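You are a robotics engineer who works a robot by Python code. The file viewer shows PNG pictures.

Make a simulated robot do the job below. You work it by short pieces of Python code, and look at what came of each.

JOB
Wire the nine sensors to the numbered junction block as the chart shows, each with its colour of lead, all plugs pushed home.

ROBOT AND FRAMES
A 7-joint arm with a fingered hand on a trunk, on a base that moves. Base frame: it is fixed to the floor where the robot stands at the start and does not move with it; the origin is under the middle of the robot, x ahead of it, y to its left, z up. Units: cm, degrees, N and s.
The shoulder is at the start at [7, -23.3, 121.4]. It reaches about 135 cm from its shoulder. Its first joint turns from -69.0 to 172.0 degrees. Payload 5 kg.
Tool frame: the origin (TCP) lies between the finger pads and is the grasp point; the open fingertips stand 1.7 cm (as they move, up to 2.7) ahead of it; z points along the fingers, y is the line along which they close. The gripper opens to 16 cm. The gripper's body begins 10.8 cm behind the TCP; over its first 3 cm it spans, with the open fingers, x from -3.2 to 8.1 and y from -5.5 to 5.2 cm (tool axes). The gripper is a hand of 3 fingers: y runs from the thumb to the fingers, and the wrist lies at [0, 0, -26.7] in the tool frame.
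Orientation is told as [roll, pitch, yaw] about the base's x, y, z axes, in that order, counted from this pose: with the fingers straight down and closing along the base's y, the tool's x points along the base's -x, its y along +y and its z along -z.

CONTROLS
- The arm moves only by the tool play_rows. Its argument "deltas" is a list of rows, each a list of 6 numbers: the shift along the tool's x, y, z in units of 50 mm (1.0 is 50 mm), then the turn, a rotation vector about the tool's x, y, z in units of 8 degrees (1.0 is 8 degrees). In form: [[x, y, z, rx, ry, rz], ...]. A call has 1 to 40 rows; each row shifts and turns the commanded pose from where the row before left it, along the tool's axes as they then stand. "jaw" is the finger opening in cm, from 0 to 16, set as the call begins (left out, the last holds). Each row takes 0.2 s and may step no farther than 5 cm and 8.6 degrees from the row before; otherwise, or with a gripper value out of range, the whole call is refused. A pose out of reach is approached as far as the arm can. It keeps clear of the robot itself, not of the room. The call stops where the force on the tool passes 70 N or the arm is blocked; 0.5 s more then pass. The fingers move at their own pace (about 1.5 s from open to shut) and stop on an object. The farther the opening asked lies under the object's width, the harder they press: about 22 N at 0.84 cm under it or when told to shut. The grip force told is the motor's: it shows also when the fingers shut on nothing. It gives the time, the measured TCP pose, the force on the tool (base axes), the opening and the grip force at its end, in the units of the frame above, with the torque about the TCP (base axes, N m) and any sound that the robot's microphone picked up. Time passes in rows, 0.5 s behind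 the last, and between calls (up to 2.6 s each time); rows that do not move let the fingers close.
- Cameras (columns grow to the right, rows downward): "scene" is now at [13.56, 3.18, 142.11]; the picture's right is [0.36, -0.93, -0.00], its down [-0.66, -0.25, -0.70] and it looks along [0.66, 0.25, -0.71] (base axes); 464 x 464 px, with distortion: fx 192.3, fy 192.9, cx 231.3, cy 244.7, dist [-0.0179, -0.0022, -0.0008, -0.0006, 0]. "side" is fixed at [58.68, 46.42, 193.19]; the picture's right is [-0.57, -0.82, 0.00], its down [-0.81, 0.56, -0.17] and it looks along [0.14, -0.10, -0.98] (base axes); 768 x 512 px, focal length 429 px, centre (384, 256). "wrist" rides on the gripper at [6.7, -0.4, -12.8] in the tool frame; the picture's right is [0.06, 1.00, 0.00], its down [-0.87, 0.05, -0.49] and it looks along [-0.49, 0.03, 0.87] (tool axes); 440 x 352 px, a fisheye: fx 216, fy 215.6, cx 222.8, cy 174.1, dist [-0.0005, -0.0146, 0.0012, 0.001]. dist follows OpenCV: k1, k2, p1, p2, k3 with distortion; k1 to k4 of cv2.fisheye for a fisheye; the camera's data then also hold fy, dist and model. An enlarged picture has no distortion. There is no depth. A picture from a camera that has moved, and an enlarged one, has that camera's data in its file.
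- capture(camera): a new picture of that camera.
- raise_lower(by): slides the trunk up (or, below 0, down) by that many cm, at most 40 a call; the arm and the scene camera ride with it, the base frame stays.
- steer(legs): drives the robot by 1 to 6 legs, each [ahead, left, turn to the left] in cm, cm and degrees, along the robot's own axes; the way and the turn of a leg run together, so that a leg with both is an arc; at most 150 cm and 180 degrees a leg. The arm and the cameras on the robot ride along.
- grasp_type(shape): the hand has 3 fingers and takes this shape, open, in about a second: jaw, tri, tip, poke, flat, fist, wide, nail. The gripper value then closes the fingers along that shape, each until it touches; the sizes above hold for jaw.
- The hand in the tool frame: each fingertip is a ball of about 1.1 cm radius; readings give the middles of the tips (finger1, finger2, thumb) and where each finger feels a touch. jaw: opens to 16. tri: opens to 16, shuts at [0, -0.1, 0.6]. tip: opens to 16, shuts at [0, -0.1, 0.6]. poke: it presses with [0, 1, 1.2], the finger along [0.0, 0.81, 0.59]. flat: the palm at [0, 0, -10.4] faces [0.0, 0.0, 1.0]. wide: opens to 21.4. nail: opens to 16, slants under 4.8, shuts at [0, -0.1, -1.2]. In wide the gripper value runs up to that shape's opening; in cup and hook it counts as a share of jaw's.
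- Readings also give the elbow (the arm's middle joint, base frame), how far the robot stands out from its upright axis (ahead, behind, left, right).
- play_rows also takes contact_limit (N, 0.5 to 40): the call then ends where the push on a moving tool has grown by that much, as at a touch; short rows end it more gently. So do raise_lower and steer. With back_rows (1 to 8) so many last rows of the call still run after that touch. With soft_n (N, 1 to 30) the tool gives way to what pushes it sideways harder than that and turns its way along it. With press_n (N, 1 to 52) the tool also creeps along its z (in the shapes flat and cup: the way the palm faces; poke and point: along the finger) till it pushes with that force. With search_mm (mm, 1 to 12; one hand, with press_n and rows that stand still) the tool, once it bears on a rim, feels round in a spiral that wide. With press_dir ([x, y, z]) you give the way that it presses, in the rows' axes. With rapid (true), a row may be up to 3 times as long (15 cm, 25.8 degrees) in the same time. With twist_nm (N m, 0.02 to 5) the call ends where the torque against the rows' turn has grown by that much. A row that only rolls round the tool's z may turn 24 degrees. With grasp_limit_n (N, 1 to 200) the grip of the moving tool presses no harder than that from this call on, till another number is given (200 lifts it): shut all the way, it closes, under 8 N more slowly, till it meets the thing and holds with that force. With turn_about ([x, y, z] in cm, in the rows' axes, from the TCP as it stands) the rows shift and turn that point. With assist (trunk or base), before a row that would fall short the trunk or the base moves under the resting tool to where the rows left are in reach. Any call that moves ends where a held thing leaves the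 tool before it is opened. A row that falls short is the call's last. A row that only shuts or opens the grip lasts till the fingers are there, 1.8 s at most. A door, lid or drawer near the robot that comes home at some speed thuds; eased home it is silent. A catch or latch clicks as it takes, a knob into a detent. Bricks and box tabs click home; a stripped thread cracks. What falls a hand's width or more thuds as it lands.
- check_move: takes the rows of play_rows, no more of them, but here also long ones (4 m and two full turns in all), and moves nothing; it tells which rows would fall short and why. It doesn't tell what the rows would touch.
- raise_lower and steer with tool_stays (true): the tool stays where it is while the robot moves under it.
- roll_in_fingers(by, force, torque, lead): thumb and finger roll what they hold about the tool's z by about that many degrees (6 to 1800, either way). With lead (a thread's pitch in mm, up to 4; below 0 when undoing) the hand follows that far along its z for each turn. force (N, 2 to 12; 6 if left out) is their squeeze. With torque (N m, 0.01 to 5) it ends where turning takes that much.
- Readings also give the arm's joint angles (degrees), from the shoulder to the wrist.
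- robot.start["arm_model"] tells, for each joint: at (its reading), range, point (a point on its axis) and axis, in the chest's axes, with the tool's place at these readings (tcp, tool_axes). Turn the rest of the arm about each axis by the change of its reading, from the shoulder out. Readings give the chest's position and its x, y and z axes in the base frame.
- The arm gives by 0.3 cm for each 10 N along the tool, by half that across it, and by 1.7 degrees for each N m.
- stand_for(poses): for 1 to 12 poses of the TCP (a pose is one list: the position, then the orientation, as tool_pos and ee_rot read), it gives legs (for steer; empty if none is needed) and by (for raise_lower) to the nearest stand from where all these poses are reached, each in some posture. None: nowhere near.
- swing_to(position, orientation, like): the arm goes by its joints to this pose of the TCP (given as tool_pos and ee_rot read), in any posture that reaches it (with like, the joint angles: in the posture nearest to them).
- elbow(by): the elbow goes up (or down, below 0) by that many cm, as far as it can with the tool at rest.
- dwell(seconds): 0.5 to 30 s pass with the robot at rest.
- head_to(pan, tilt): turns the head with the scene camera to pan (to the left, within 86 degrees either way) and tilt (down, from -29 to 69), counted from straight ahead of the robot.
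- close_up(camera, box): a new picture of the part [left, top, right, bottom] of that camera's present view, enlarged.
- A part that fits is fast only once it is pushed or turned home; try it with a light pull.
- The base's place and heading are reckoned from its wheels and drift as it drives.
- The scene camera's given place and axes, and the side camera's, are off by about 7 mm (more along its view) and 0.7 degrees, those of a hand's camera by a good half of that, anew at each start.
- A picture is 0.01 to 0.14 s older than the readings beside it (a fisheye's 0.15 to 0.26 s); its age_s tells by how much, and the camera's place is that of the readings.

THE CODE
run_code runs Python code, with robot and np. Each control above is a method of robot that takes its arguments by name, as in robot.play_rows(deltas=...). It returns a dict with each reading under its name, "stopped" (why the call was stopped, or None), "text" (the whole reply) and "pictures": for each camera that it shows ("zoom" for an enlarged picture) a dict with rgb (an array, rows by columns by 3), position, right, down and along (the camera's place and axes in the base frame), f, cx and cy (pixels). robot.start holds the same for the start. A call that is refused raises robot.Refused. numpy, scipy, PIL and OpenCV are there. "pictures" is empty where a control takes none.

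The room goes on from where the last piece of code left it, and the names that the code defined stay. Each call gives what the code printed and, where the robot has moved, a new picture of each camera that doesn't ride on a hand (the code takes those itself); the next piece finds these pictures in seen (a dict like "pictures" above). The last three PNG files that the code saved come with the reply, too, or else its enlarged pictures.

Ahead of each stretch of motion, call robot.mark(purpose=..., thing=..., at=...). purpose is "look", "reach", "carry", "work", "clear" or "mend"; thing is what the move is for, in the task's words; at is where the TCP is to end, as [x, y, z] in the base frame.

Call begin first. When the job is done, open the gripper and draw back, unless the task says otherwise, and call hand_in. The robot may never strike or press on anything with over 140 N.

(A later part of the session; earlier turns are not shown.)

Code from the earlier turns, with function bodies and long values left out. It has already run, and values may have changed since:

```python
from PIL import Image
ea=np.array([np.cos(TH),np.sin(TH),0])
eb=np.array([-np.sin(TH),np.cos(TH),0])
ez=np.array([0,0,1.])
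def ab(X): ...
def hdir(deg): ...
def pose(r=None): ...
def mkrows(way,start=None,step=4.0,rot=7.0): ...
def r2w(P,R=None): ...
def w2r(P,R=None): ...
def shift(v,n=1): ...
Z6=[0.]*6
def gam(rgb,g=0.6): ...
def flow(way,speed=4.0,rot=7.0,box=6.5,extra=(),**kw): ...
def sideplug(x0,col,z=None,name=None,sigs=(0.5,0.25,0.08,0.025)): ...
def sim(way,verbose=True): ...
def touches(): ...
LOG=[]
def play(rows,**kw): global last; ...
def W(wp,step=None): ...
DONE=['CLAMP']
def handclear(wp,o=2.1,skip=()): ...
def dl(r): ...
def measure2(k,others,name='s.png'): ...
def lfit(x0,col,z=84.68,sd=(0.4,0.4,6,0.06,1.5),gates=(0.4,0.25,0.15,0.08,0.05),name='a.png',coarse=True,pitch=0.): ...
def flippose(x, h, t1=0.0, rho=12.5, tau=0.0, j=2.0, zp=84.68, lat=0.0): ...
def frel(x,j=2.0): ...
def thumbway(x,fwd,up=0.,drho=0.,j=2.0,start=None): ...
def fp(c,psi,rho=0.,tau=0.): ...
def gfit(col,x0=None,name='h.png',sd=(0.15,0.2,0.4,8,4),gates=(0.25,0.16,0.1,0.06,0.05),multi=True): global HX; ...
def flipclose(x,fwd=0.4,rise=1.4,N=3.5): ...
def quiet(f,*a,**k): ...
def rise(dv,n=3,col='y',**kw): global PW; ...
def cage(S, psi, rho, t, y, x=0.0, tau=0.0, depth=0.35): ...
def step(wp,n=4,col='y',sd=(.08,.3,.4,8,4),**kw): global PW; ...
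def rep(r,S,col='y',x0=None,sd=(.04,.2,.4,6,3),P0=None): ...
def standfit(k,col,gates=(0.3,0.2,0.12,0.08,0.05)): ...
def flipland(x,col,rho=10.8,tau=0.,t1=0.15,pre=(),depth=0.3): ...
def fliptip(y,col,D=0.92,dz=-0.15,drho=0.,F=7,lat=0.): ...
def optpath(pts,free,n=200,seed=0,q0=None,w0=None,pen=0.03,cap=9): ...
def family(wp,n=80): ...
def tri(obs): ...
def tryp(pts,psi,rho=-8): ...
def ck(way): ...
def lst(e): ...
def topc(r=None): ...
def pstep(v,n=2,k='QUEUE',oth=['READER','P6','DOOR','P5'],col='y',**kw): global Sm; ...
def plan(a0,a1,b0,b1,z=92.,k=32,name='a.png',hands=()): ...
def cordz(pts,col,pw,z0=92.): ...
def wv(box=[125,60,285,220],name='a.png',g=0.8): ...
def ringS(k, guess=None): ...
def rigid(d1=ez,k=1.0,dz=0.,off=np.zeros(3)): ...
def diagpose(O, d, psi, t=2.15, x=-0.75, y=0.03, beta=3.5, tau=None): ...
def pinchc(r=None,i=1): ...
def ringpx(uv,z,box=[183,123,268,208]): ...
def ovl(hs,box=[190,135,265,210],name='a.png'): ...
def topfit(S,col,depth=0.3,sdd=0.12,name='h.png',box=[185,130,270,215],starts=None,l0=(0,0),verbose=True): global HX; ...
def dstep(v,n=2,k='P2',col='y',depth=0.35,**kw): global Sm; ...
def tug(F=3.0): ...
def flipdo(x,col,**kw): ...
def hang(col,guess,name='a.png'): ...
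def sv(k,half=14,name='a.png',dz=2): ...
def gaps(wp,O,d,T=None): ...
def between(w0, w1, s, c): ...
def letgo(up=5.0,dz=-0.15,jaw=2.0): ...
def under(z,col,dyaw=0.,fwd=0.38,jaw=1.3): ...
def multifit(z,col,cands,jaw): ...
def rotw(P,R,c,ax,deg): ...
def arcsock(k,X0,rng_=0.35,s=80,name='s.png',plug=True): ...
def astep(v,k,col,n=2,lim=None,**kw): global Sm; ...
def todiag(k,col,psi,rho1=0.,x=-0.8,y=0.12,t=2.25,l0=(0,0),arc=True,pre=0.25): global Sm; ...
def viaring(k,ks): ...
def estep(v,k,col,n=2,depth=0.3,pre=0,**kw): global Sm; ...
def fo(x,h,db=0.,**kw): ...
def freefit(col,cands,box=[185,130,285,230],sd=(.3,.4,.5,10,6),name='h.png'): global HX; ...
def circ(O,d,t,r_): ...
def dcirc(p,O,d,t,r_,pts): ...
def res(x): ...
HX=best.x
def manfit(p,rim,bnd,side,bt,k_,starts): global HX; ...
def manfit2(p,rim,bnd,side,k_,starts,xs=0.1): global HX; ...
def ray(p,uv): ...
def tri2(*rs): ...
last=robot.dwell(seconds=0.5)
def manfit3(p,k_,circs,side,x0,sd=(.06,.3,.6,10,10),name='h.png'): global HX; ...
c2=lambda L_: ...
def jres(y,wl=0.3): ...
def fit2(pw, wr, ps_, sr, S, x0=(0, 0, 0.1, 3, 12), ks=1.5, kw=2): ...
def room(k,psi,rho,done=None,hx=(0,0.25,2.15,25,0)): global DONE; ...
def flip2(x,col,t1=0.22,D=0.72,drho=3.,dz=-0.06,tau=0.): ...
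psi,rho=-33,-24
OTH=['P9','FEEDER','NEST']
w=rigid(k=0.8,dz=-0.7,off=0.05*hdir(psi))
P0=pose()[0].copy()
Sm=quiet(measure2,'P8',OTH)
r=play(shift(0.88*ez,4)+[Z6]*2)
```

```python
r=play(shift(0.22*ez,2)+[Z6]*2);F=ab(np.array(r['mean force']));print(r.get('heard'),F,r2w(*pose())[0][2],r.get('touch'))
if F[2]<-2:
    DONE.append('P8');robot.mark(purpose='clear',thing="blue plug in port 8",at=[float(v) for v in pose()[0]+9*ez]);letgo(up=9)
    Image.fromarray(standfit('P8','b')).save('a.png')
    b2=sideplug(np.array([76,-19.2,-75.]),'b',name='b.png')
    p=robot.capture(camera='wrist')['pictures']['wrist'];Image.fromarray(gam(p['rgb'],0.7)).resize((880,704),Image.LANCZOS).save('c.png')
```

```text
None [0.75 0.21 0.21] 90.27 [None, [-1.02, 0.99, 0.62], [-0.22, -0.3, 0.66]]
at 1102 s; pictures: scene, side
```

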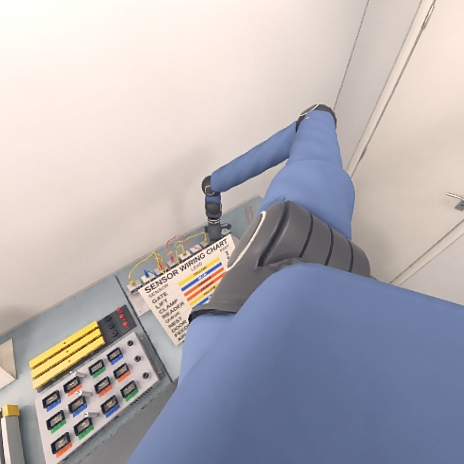

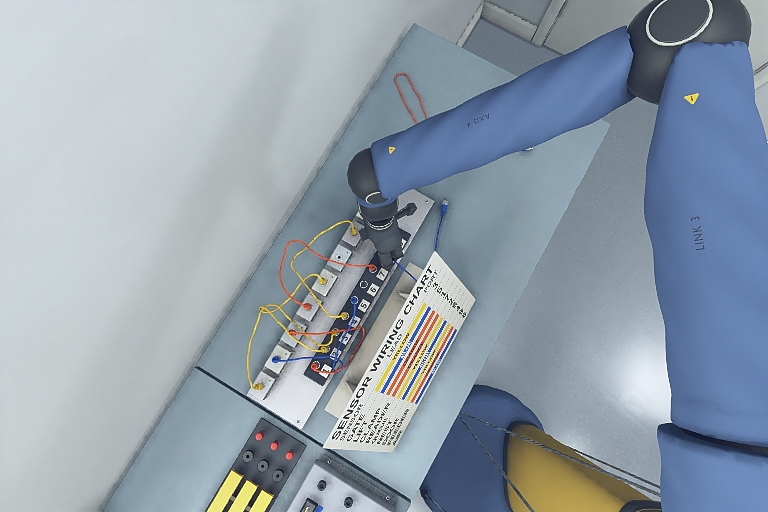

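```python
Sm=measure2('P8',OTH);print(HX);hx0=HX.copy();x_=topfit(Sm,'b',depth=0.5,sdd=0.3)
print(last['fingertips'],last['grip_force'],last['opening'])
for l in LOG[-5:]: print(l['time'],l['tool_pos'],l.get('mean force'),l['joint angles'] if 'joint angles' in l else None)
```

```text
P8 off [-0.32 -0.49] q 0.05
   P9 off [-0.11  0.32] q 0.62
   FEEDER off [-0.02  0.3 ] q 0.53
   NEST off [-0.    0.46] q 0.61
socket shift [-0.28  0.23  0.06] rot [-0.11 -0.07  0.24] sd [0.01 0.01 0.03] px 0.5 ['P9', 'FEEDER', 'NEST']
pin end - socket [-0.07  0.05 -0.14]
[-0.68  0.52  1.57  8.85 -1.99]
topfit lean [-2.4 -3.4] depth 0.72 pin off [0.   0.01] q 46 hx [-0.62  0.45  2.15  9.07 -2.43]
[[1.45, 0.21, 0.41], [-1.56, 1.76, 0.65], [0.0, -1.19, 0.42]] 7.1 0.11
1096.1 [74.65, 34.67, 90.47] [-0.6, 0.49, -0.21] [24.3, 93.5, -60.9, 108.5, -53.1, -1.0, -16.1]
1097.4 [74.84, 34.7, 89.97] [-0.03, 0.84, 9.45] [24.6, 92.1, -60.2, 105.8, -55.9, 1.7, -17.5]
1098.6 [75.0, 34.68, 89.64] [1.0, 1.09, 10.96] [24.4, 91.7, -60.3, 105.6, -55.6, 1.4, -17.6]
1100.9 [74.8, 34.65, 89.86] [0.51, 1.04, -0.33] [24.5, 92.1, -60.1, 106.2, -56.0, 1.2, -17.0]
1101.8 [74.81, 34.73, 90.27] [0.59, 0.51, 0.21] [24.5, 92.3, -60.0, 106.5, -56.1, 1.3, -16.9]
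at 1102 s; pictures: s.png, h.png
```

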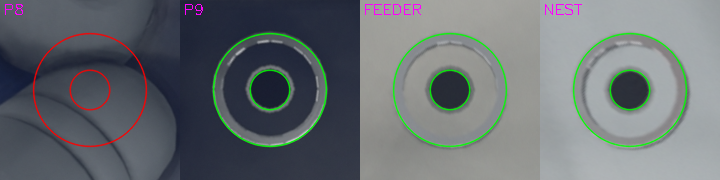

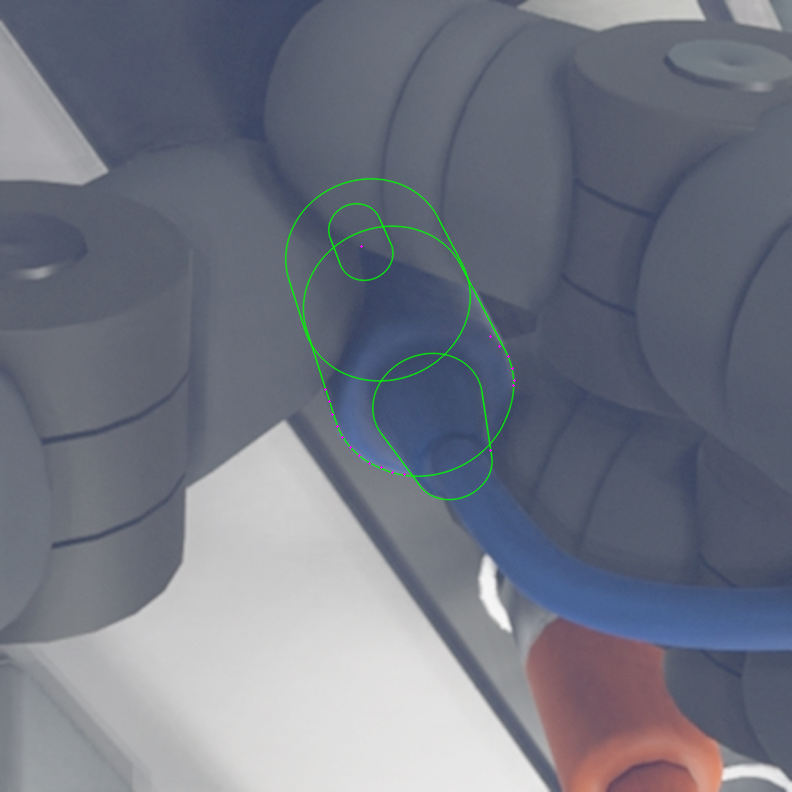

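```python
r=play([Z6]+shift(0.27*ez,2)+[Z6]*2,jaw=0,grasp_limit_n=14);F=ab(np.array(r['mean force']));print(r.get('heard'),F,r['ft_force'],r['grip_force'],r2w(*pose())[0][2],r.get('touch'))
Sm=quiet(measure2,'P8',OTH);x_=topfit(Sm,'b',depth=0.6,sdd=0.3)
```

```text
None [ 1.05  1.29 -0.15] [-0.4, 1.9, 0.0] 6.3 90.32 [None, [-1.05, 0.94, 0.72], [-0.09, -0.31, 0.55]]
topfit lean [-3.1 -3.3] depth 0.80 pin off [0.02 0.  ] q 47 hx [-0.64  0.47  2.49  9.94 -2.67]
at 1103 s; pictures: scene, side, s.png, h.png
```

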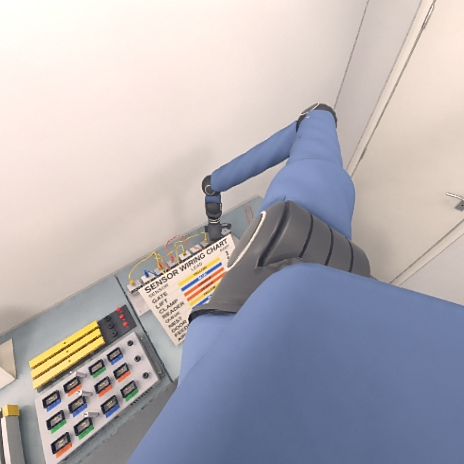

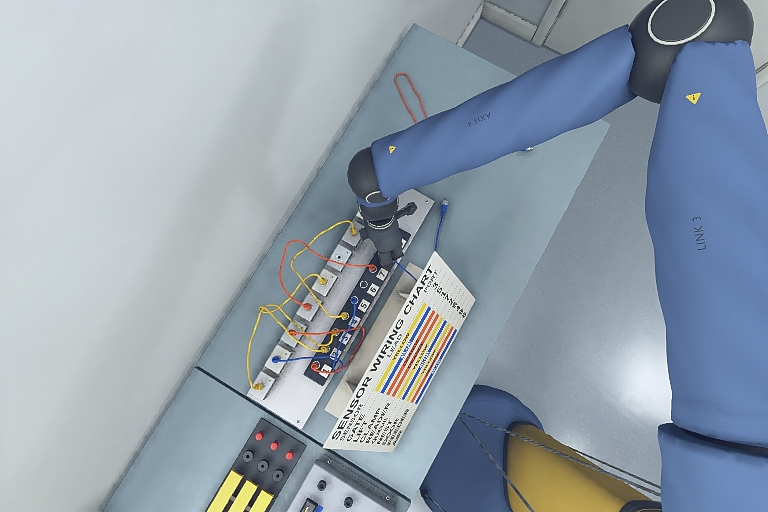

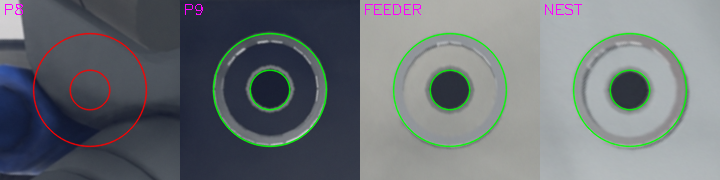

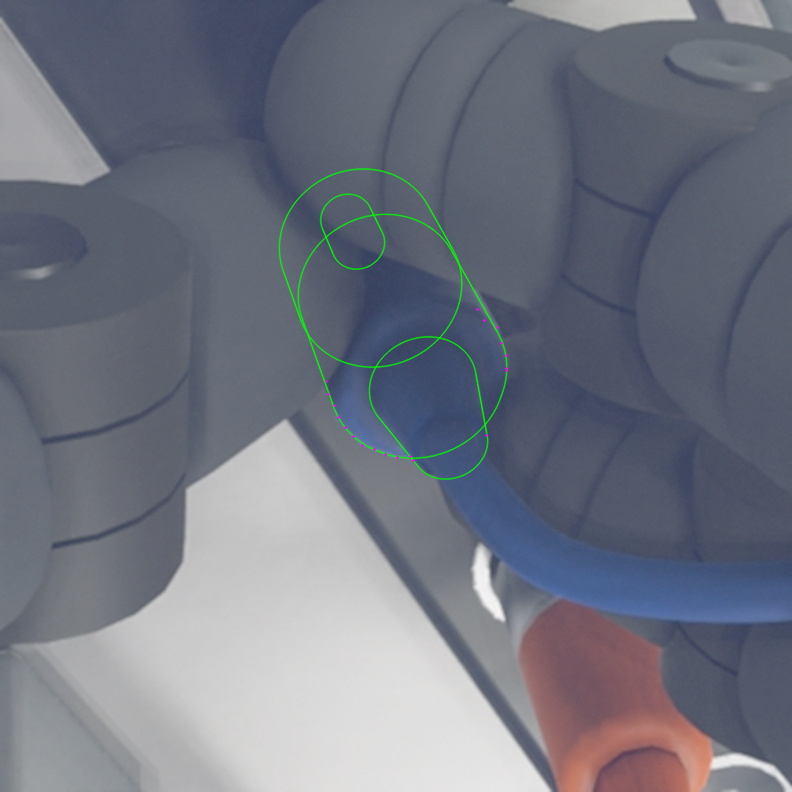

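```python
DONE.append('P8');robot.mark(purpose='clear',thing="blue plug in port 8",at=[float(v) for v in pose()[0]+9*ez]);letgo(up=9,dz=0.)
Image.fromarray(standfit('P8','b')).save('a.png')
b2=sideplug(np.array([76,-19.2,-75.]),'b',name='b.png')
p=robot.capture(camera='wrist')['pictures']['wrist'];Image.fromarray(gam(p['rgb'],0.7)).resize((880,704),Image.LANCZOS).save('c.png')
```

```text
let go None [-0.8  -0.07 -0.5 ] None None
P8 ring q 0.29 face off [-0.13 -0.   -0.01] lean [-3.99  1.64] q 128
side fit [ 75.83 -19.03 -72.81] 0.7
at 1105 s; pictures: scene, side, a.png, b.png, c.png
```

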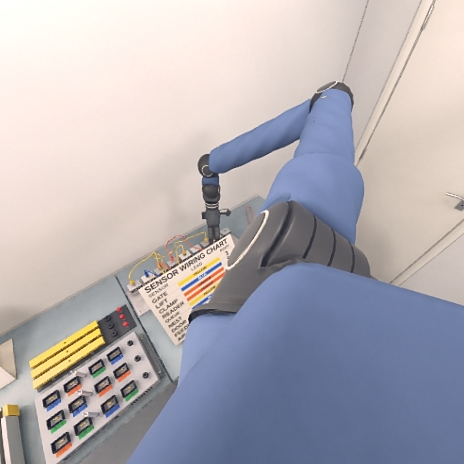

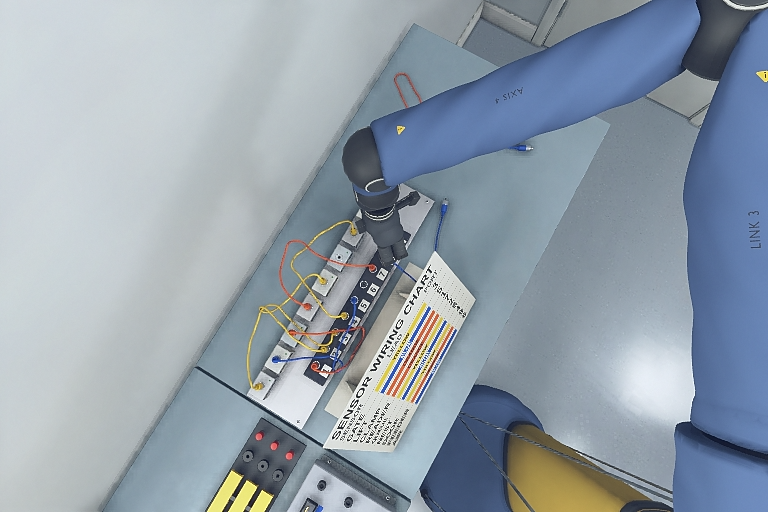

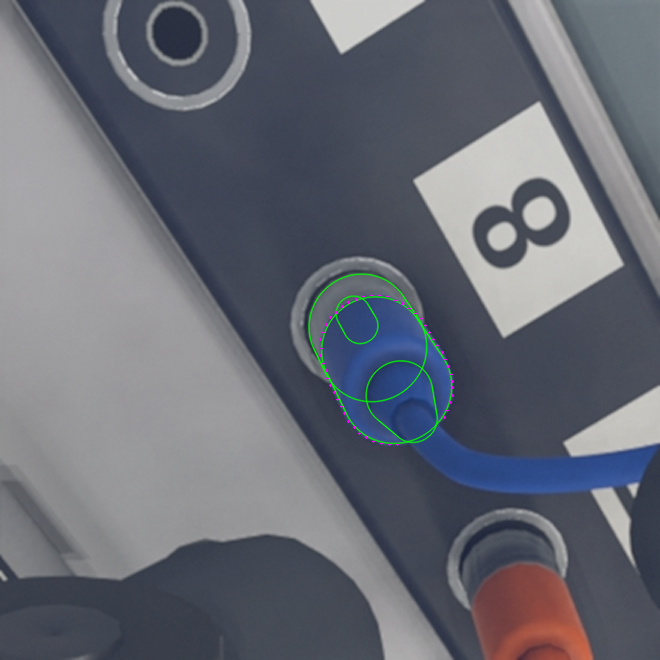

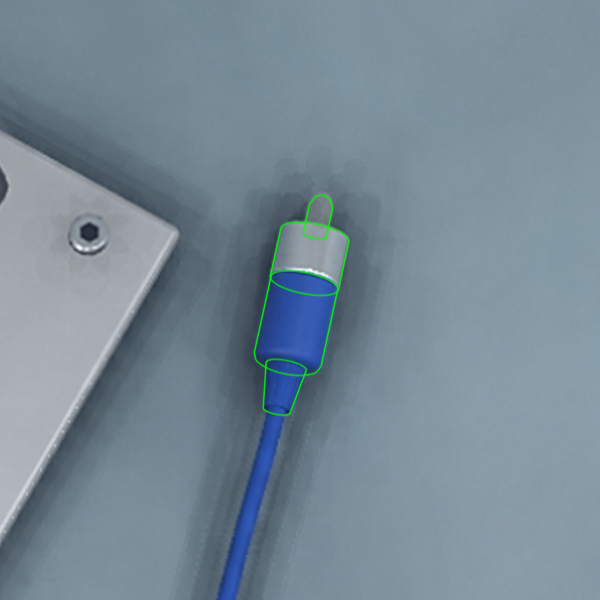

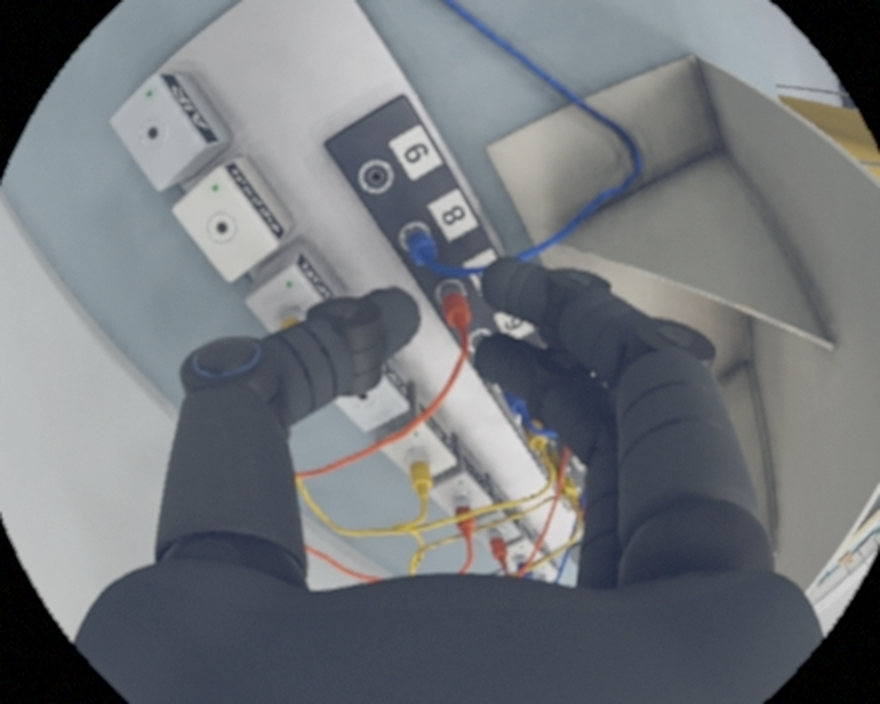

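```python
x=np.r_[b2,84.7,0]
way=[fp((84,-6,101),-45,-2),fp((79,-15,95),-65,8),flippose(x,3.5,rho=11),flippose(x,1.0,rho=11)]
print(sim(way));print(handclear(way[-1],2.0))
robot.mark(purpose='reach',thing="NEST lead's free blue plug",at=[float(v) for v in w2r(*flippose(x,0,rho=11))[0]])
r=flow([W(w) for w in way[:-1]]+[W(way[-1],1.5)],speed=3.5,rot=7,box=3,jaw=2.0,grasp_limit_n=20)
x=lfit(x,'b',z=84.72,sd=(.5,.5,6,.25,.3));frel(x)
x=lfit(x,'b',z=84.68,sd=(.5,.5,6,.05,.3),coarse=False);frel(x)
```

```text
[ 84.  -6. 102.] [ 27. 103. -58. 111. -58.   2.  -5.] m 24 chart 7.2 wall 20.0
    [ 79. -15.  96.] [ 24. 107. -71. 113. -44. -10.  12.] m 31 chart 8.0 wall 23.0
    [ 75. -17.  90.] [ 22. 104. -76. 113. -40. -16.  19.] m 31 chart 7.2 wall 29.0
    [ 75. -17.  88.] [ 22. 102. -77. 111. -38. -17.  19.] m 33 chart 6.7 wall 30.5
(24.175952388746484, 6.741288479907441, 20.01649580878039, 0.006538371784041649)
sens 12.3 block 5.6 wall 32.8 table 1.7 plug 12.5 P8
rows 13
t 1108.5 stopped: None
  tool_pos [75.86, 15.26, 87.69] | ee_rot [-10.9, 0.2, 42.0] | ft_force [-1.4, -0.2, 0.0] | torque [0.01, -0.03, -0.01] | opening 2.04 | grip_force 0.0 | fingertips [[1.48, 2.01, 0.67], [-1.52, 2.04, 0.63], [0.03, -2.2, 0.51]] | joint angles [22.2, 102.1, -77.5, 110.8, -38.1, -16.6, 18.2] | elbow [60.53, -1.24, 158.93]
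  * joints allow a turn about the tool's z of [150.0, -190.0]
   pinch ab [ 76.18 -17.05  87.19] psi 172.1 tilt -4.5 roll -12.7 elbow ab [ 55. -26. 159.] chart 7.2 wall 30.5
lfit [ 75.72 -18.87 -71.29  84.67   0.05] n 138 q 124 rms 0.012
   t/lat/up  thumb [-0.45 -0.23  2.91] f1 [3.73 1.15 2.07] f2 [ 3.67 -1.85  2.03]  yaw err -1.5
lfit [ 75.71 -18.86 -71.4   84.68   0.04] n 138 q 123 rms 0.013
   t/lat/up  thumb [-0.46 -0.24  2.9 ] f1 [3.72 1.16 2.06] f2 [ 3.67 -1.84  2.03]  yaw err -1.4
at 1109 s; pictures: scene, side, a.png
```

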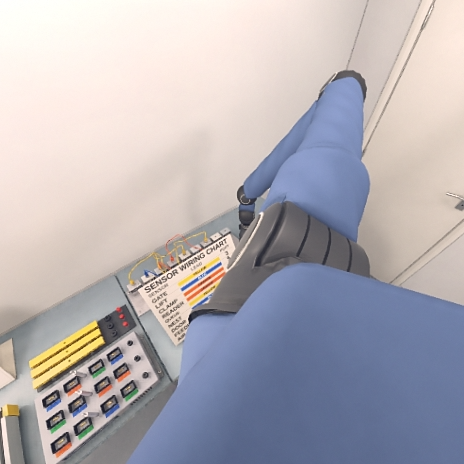

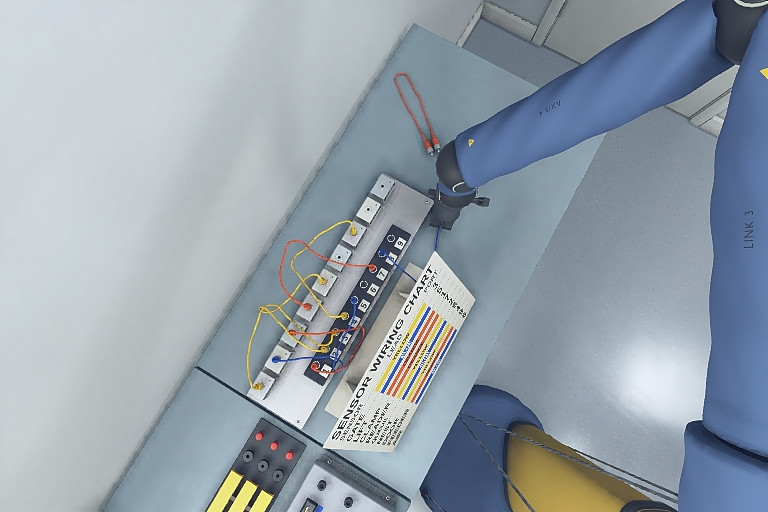

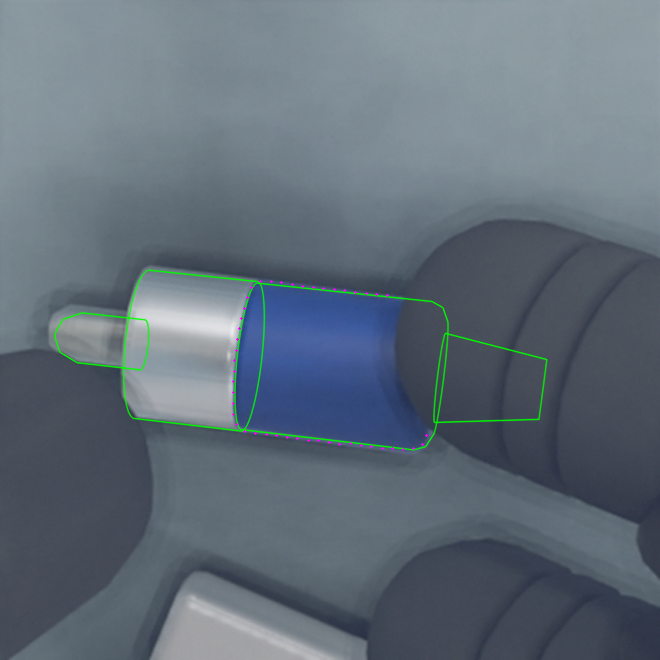

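```python
y,o,z,good=flip2(x,'b')
if good: flipclose(z);gfit('b',x0=[0,0.2,2.1,27,0],sd=(.15,.25,.5,10,5))
```

```text
landed None [ 0.5 -0.3  6.4] [[1.48, 2.01, 0.67], [-1.52, 2.04, 0.63], [0.03, -2.2, 0.51]]
   touch [None, None, array([ 75.58, -18.6 ,  85.38])] tips [array([ 72.97, -15.22,  85.38]), array([ 75.8 , -14.23,  85.42]), array([ 75.64, -18.65,  86.35])]
lfit [ 75.56 -18.93 -74.72  84.69   4.88] n 219 q 147 rms 0.022
   t/lat/up  thumb [ 0.13 -0.18  1.66] f1 [4.24 1.55 1.14] f2 [ 4.43 -1.44  1.14]  yaw err 3.2
draw None F fwd -1.3 lat -0.8 up 4.6
   touch [None, None, array([ 75.41, -18.9 ,  85.55])] tips [array([ 72.87, -15.9 ,  85.29]), array([ 75.7 , -14.9 ,  85.32]), array([ 75.61, -19.3 ,  86.57])]
[[1.48, 2.01, 0.67], [-1.52, 2.04, 0.63], [-0.03, -2.28, 0.41]]
lfit [ 75.47 -18.95 -66.48  84.6  -31.36] n 167 q 151 rms 0.008
   t/lat/up  thumb [0.69 0.04 1.72] f1 [ 3.73  1.19 -1.37] f2 [ 3.52 -1.81 -1.28]  yaw err -4.9
good True
shut None [-0.54  0.25  0.7 ] 0.0 0.1 [[1.55, 0.76, 0.55], [-1.55, 0.53, 0.64], [0.06, -1.37, 0.51]] None
Traceback (most recent call last):
  File "code645", line 2, in <module>
    if good: flipclose(z);gfit('b',x0=[0,0.2,2.1,27,0],sd=(.15,.25,.5,10,5))
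                          ~~~~^^^^^^^^^^^^^^^^^^^^^^^^^^^^^^^^^^^^^^^^^^^^^^
  File "code246", line 29, in gfit
    q,x,Pu,rms,s_=max(out,key=lambda t:t[0]);HX=x;O,d=handpose(x)
                  ~~~^^^^^^^^^^^^^^^^^^^^^^^
ValueError: max() iterable argument is empty
at 1114 s; pictures: scene, side, a.png
```

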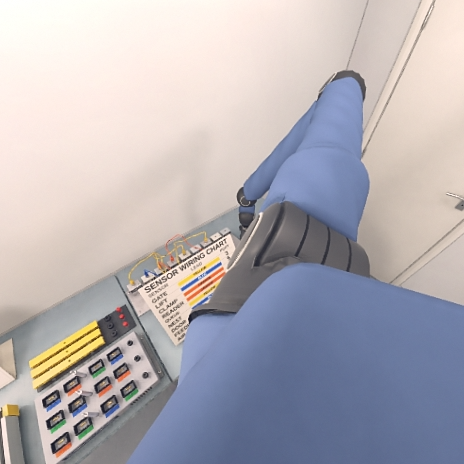

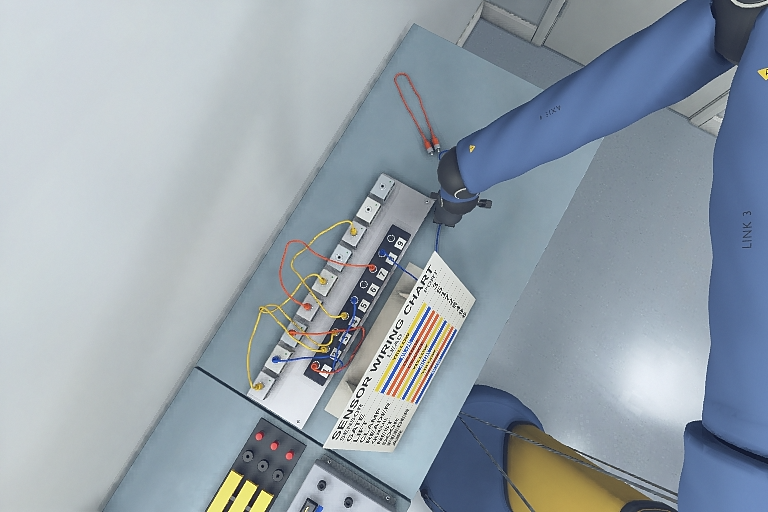

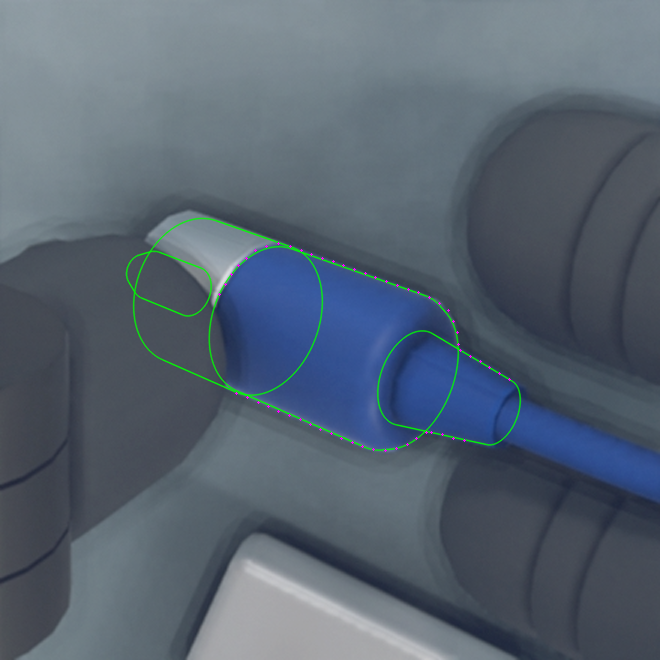

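```python
wv([150,90,310,250],'b.png',0.65)
p=robot.capture(camera='wrist')['pictures']['wrist'];Image.fromarray(gam(p['rgb'],0.7)).resize((880,704),Image.LANCZOS).save('c.png')
print(ab(r2w(*pose())[0]),LOG[-2]['fingertips'],LOG[-1].get('heard'))
```

```text
[ 75.13 -17.46  87.75] [[1.48, 2.01, 0.67], [-1.52, 2.04, 0.63], [-0.03, -2.28, 0.41]] None
at 1114 s; pictures: b.png, c.png
```

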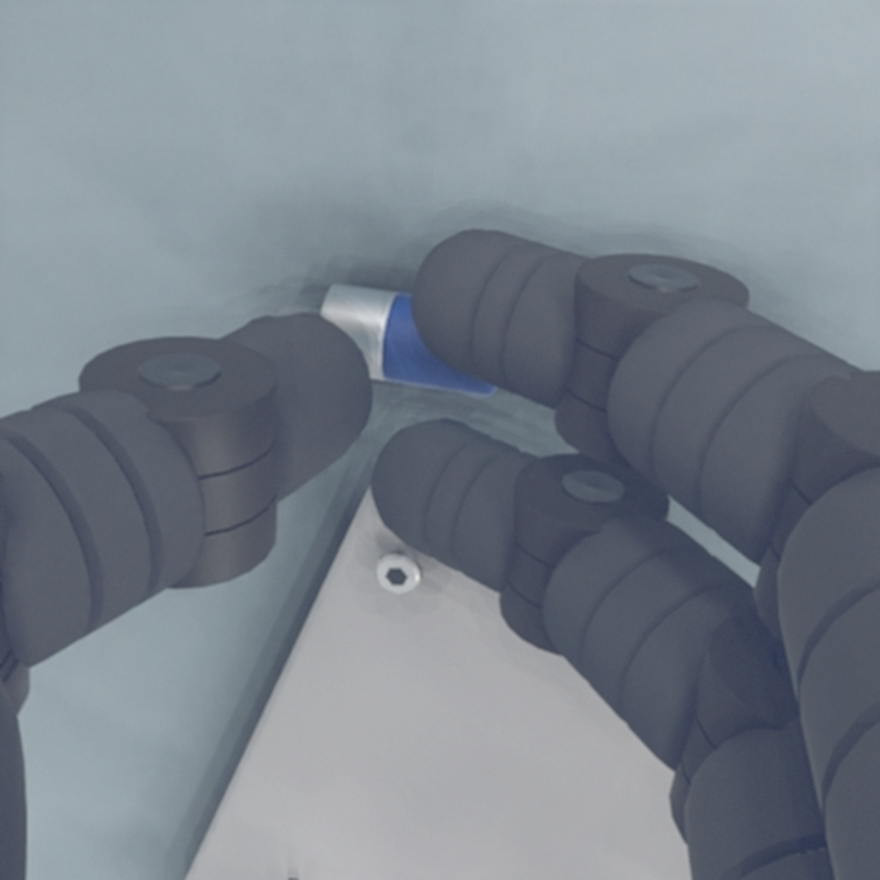

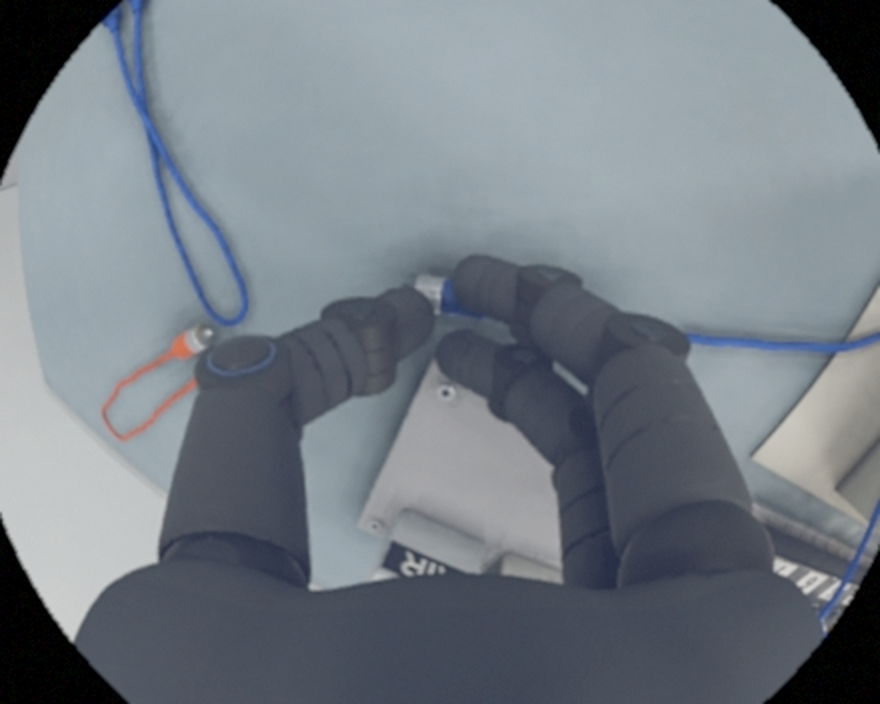

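```python
robot.mark(purpose='mend',thing="blue plug that fell back flat",at=[float(v) for v in w2r(*flippose(x,0,rho=11))[0]])
x1=lfit(np.r_[75.5,-18.7,-72,84.68,0],'b',z=84.68,sd=(.5,.5,6,.05,.3))
r=play(mkrows([W(flippose(x1,0.8,rho=11,t1=0.15),0.35)],rot=2),jaw=2.0,grasp_limit_n=20);print(r['fingertips'],r['opening'])
x=lfit(x1,'b',z=84.68,sd=(.5,.5,6,.05,.3));frel(x)
```

```text
lfit [ 75.97 -19.26 -68.58  84.68  -0.  ] n 56 q 53 rms 0.006
[[1.51, 1.95, 0.59], [-1.57, 1.95, 0.63], [0.0, -2.26, 0.57]] 1.96
lfit [ 75.85 -19.18 -70.17  84.66   0.14] n 181 q 159 rms 0.015
   t/lat/up  thumb [ 0.11 -0.02  2.77] f1 [4.21 1.61 1.93] f2 [ 4.33 -1.39  1.9 ]  yaw err 1.7
at 1115 s; pictures: scene, side, a.png
```

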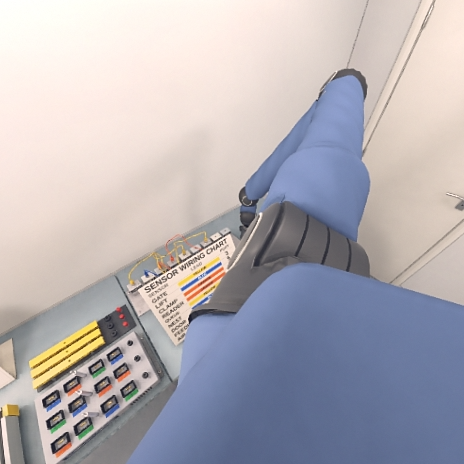

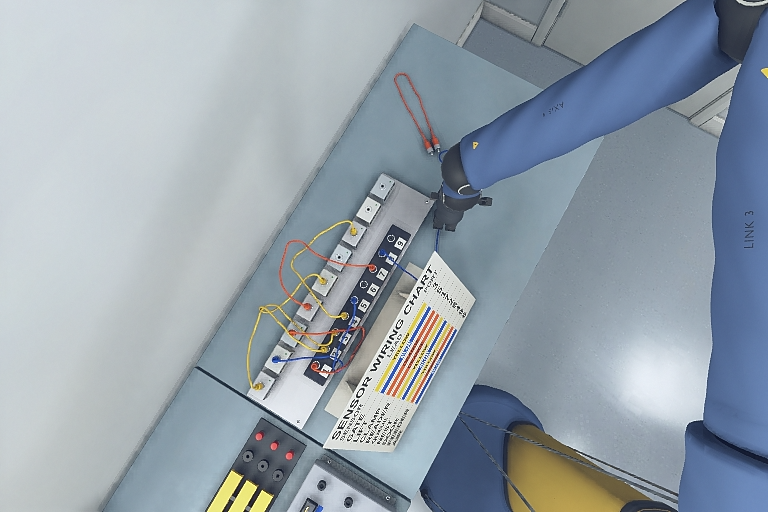

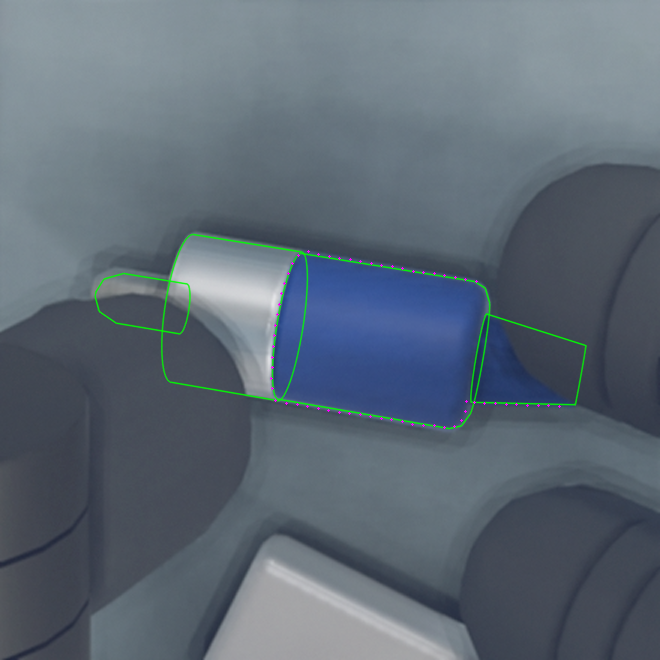

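```python
robot.mark(purpose='reach',thing="NEST lead's free blue plug",at=[float(v) for v in w2r(*flippose(x,0,rho=11))[0]])
y,o,z,good=flip2(x,'b',D=0.76,dz=-0.13)
t=np.array(last['touch'][2])-np.array(last['fingertips'][2]);P,R=r2w(*pose());n=R@t;print('normal tilt %.0f'%np.degrees(np.arctan2(-n@hdir(y[2]),-n[2])),last['ft_force'])
```

```text
landed None [-0.25 -0.28  9.19] [[1.51, 1.95, 0.59], [-1.57, 1.95, 0.63], [0.02, -2.14, 0.34]]
   touch [None, None, array([ 75.69, -19.11,  85.54])] tips [array([ 72.91, -15.86,  85.58]), array([ 75.81, -14.83,  85.57]), array([ 75.64, -19.1 ,  86.63])]
lfit [ 75.88 -19.39 -71.5   84.67   1.51] n 171 q 146 rms 0.012
   t/lat/up  thumb [0.23 0.11 1.79] f1 [4.36 1.68 1.01] f2 [ 4.45 -1.32  1.01]  yaw err 1.0
draw None F fwd 0.9 lat -0.2 up 3.8
   touch [None, None, array([ 75.89, -19.67,  85.57])] tips [array([ 73.22, -16.59,  85.3 ]), array([ 76.13, -15.57,  85.27]), array([ 76.06, -20.01,  86.48])]
[[1.51, 1.95, 0.59], [-1.57, 1.95, 0.63], [-0.03, -2.38, 0.46]]
lfit [ 75.92 -19.6  -69.59  84.6  -21.45] n 196 q 178 rms 0.008
   t/lat/up  thumb [0.4  0.04 1.74] f1 [ 3.84  1.47 -0.77] f2 [ 3.81 -1.53 -0.78]  yaw err -1.0
good False
normal tilt 23 [0.8, -0.5, 3.8]
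at 1118 s; pictures: scene, side, a.png
```

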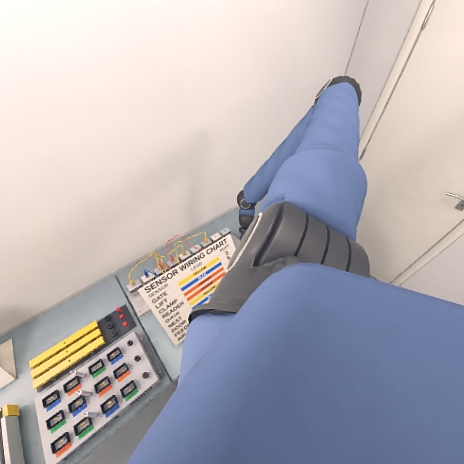

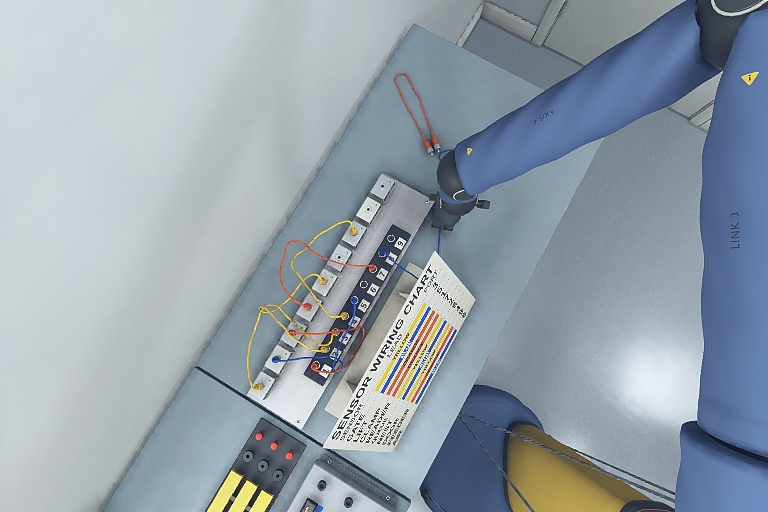

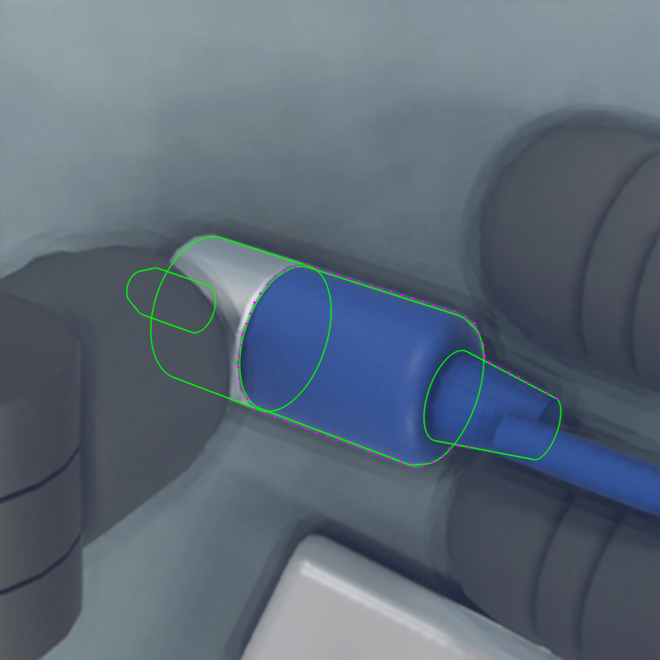

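```python
z=lfit(z,'b',z=z[3],pitch=z[4],sd=(0.3,0.3,6,0.06,6),coarse=False,name='b.png');o=frel(z)
if o[:2,2].mean()<-0.55 and o[2,0]>-0.3:
    z2,o=under(z,'b',dyaw=1.0,fwd=0.52,jaw=1.1);touches()
```

```text
lfit [ 75.93 -19.6  -69.46  84.58 -21.65] n 197 q 179 rms 0.008
   t/lat/up  thumb [0.42 0.05 1.75] f1 [ 3.85  1.47 -0.77] f2 [ 3.81 -1.53 -0.78]  yaw err -1.1
[0.2, -1.1, 2.0] [[1.56, 1.83, 0.48], [-1.52, 1.72, 0.6], [0.03, -2.01, 0.34]] [[0.71, 1.47, 0.19], [-0.61, 1.44, 0.2], [0.07, -1.36, 1.23]] 3.3
lfit [ 75.91 -19.46 -70.23  84.53 -24.41] n 157 q 138 rms 0.013
   t/lat/up  thumb [ 0.23 -0.04  1.5 ] f1 [ 2.79  1.5  -0.6 ] f2 [ 2.83 -1.5  -0.65]  yaw err 0.7
   touch [array([ 74.3 , -17.09,  85.55]), array([ 75.55, -16.66,  85.54]), array([ 75.95, -19.68,  85.23])] tips [array([ 73.41, -17.13,  85.18]), array([ 76.34, -16.18,  85.09]), array([ 76.13, -20.05,  86.25])]
at 1119 s; pictures: scene, side, b.png, a.png
```

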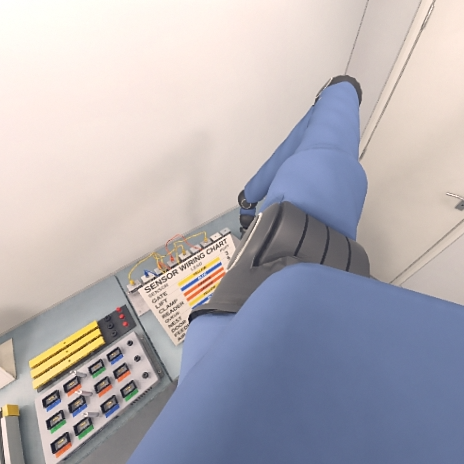

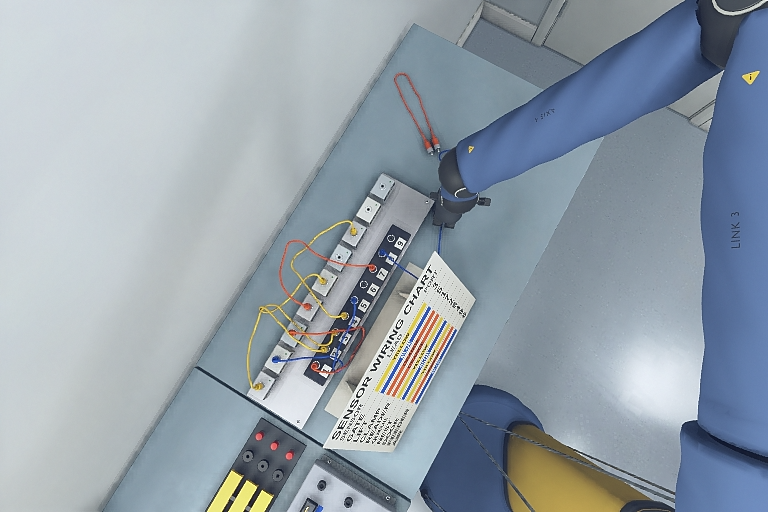

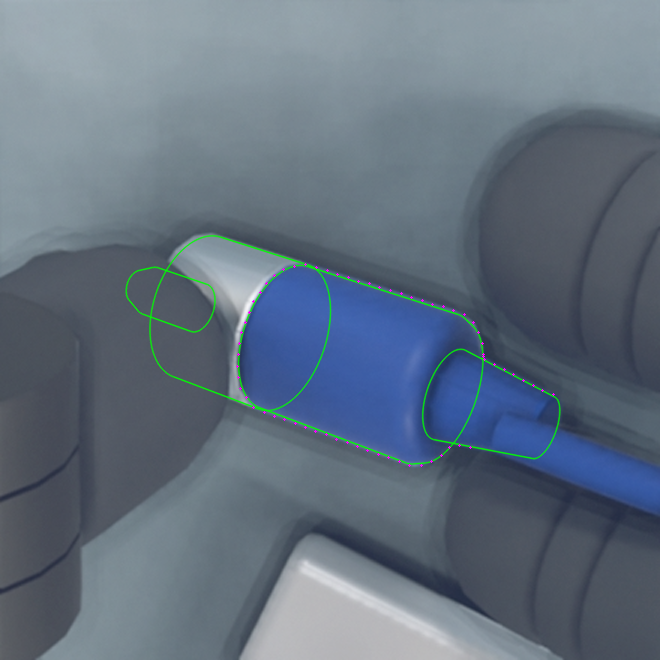

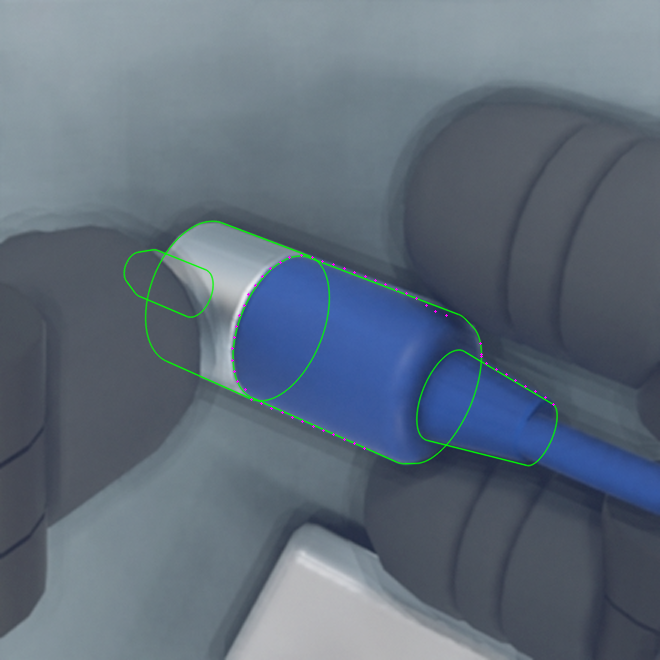

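```python
r=play(mkrows([W(thumbway(z2,0.3,0.7),0.3)]));print(r['ft_force'],r['fingertips'],r.get('touch'),r['grip_force'],r['opening'])
z3,o=multifit(z2,'b',[(0.1,84.62,32),(0.1,84.7,40),(0.2,84.8,46),(0.25,85.2,26)],1.1)
```

```text
[-0.4, -0.6, -0.2] [[1.55, 1.58, 0.62], [-1.46, 1.46, 0.63], [-0.01, -1.82, 0.42]] [[0.65, 1.18, 0.26], [-0.68, 1.2, 0.33], [0.07, -0.9, 1.09]] 3.0 1.47
lfit [ 75.96 -19.53 -73.2   84.65 -31.17] n 141 q 104 rms 0.020
   t/lat/up  thumb [0.73 0.08 2.03] f1 [ 2.96  1.78 -0.31] f2 [ 3.12 -1.21 -0.45]  yaw err 3.6
at 1120 s; pictures: scene, side, a.png
```

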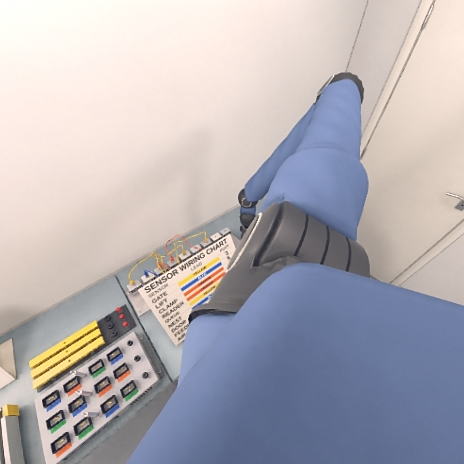

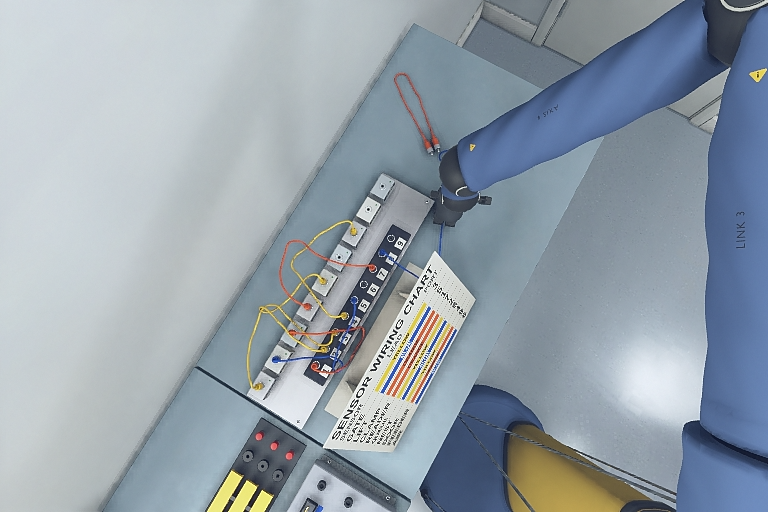

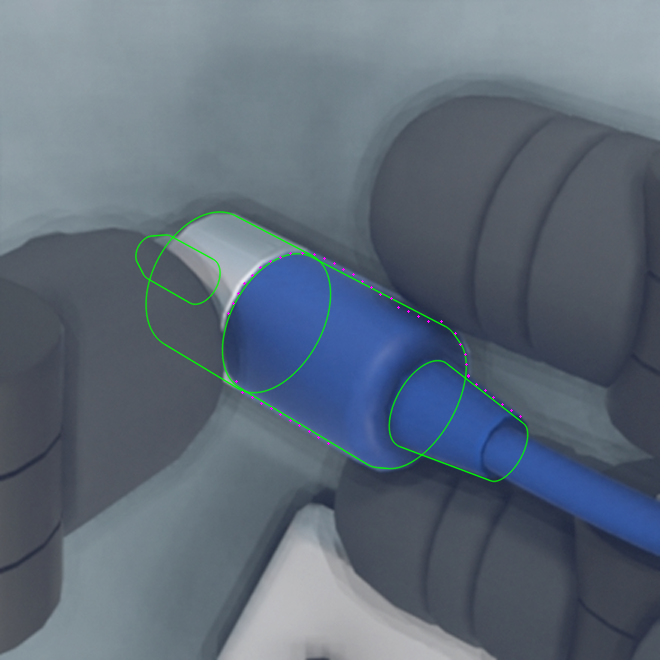

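```python
z3h=z3.copy();z3h[2]=-70
flipclose(z3h,fwd=.45,rise=1.1);gfit('b',x0=[0,0.4,2.2,32,0],sd=(.15,.25,.5,10,5))
```

```text
shut None [-0.48 -0.33 -0.2 ] 0.76 3.5 [[1.49, 1.33, 0.58], [-1.47, 1.34, 0.6], [0.03, -1.54, 0.41]] [[0.69, 0.95, 0.41], [-0.58, 0.86, 0.43], [-0.04, -0.48, 0.83]]
gfit [ 0.05  0.53  2.12 26.85 -1.09] pin end [-0.01 -0.7   3.02] n 106 q 88 rms 0.012 sd [0.04 0.05 0.09 1.58 1.26] t of pads [2.52 2.45 1.35] gaps [-0.01  0.07  0.17]
at 1122 s; pictures: scene, side, h.png
```

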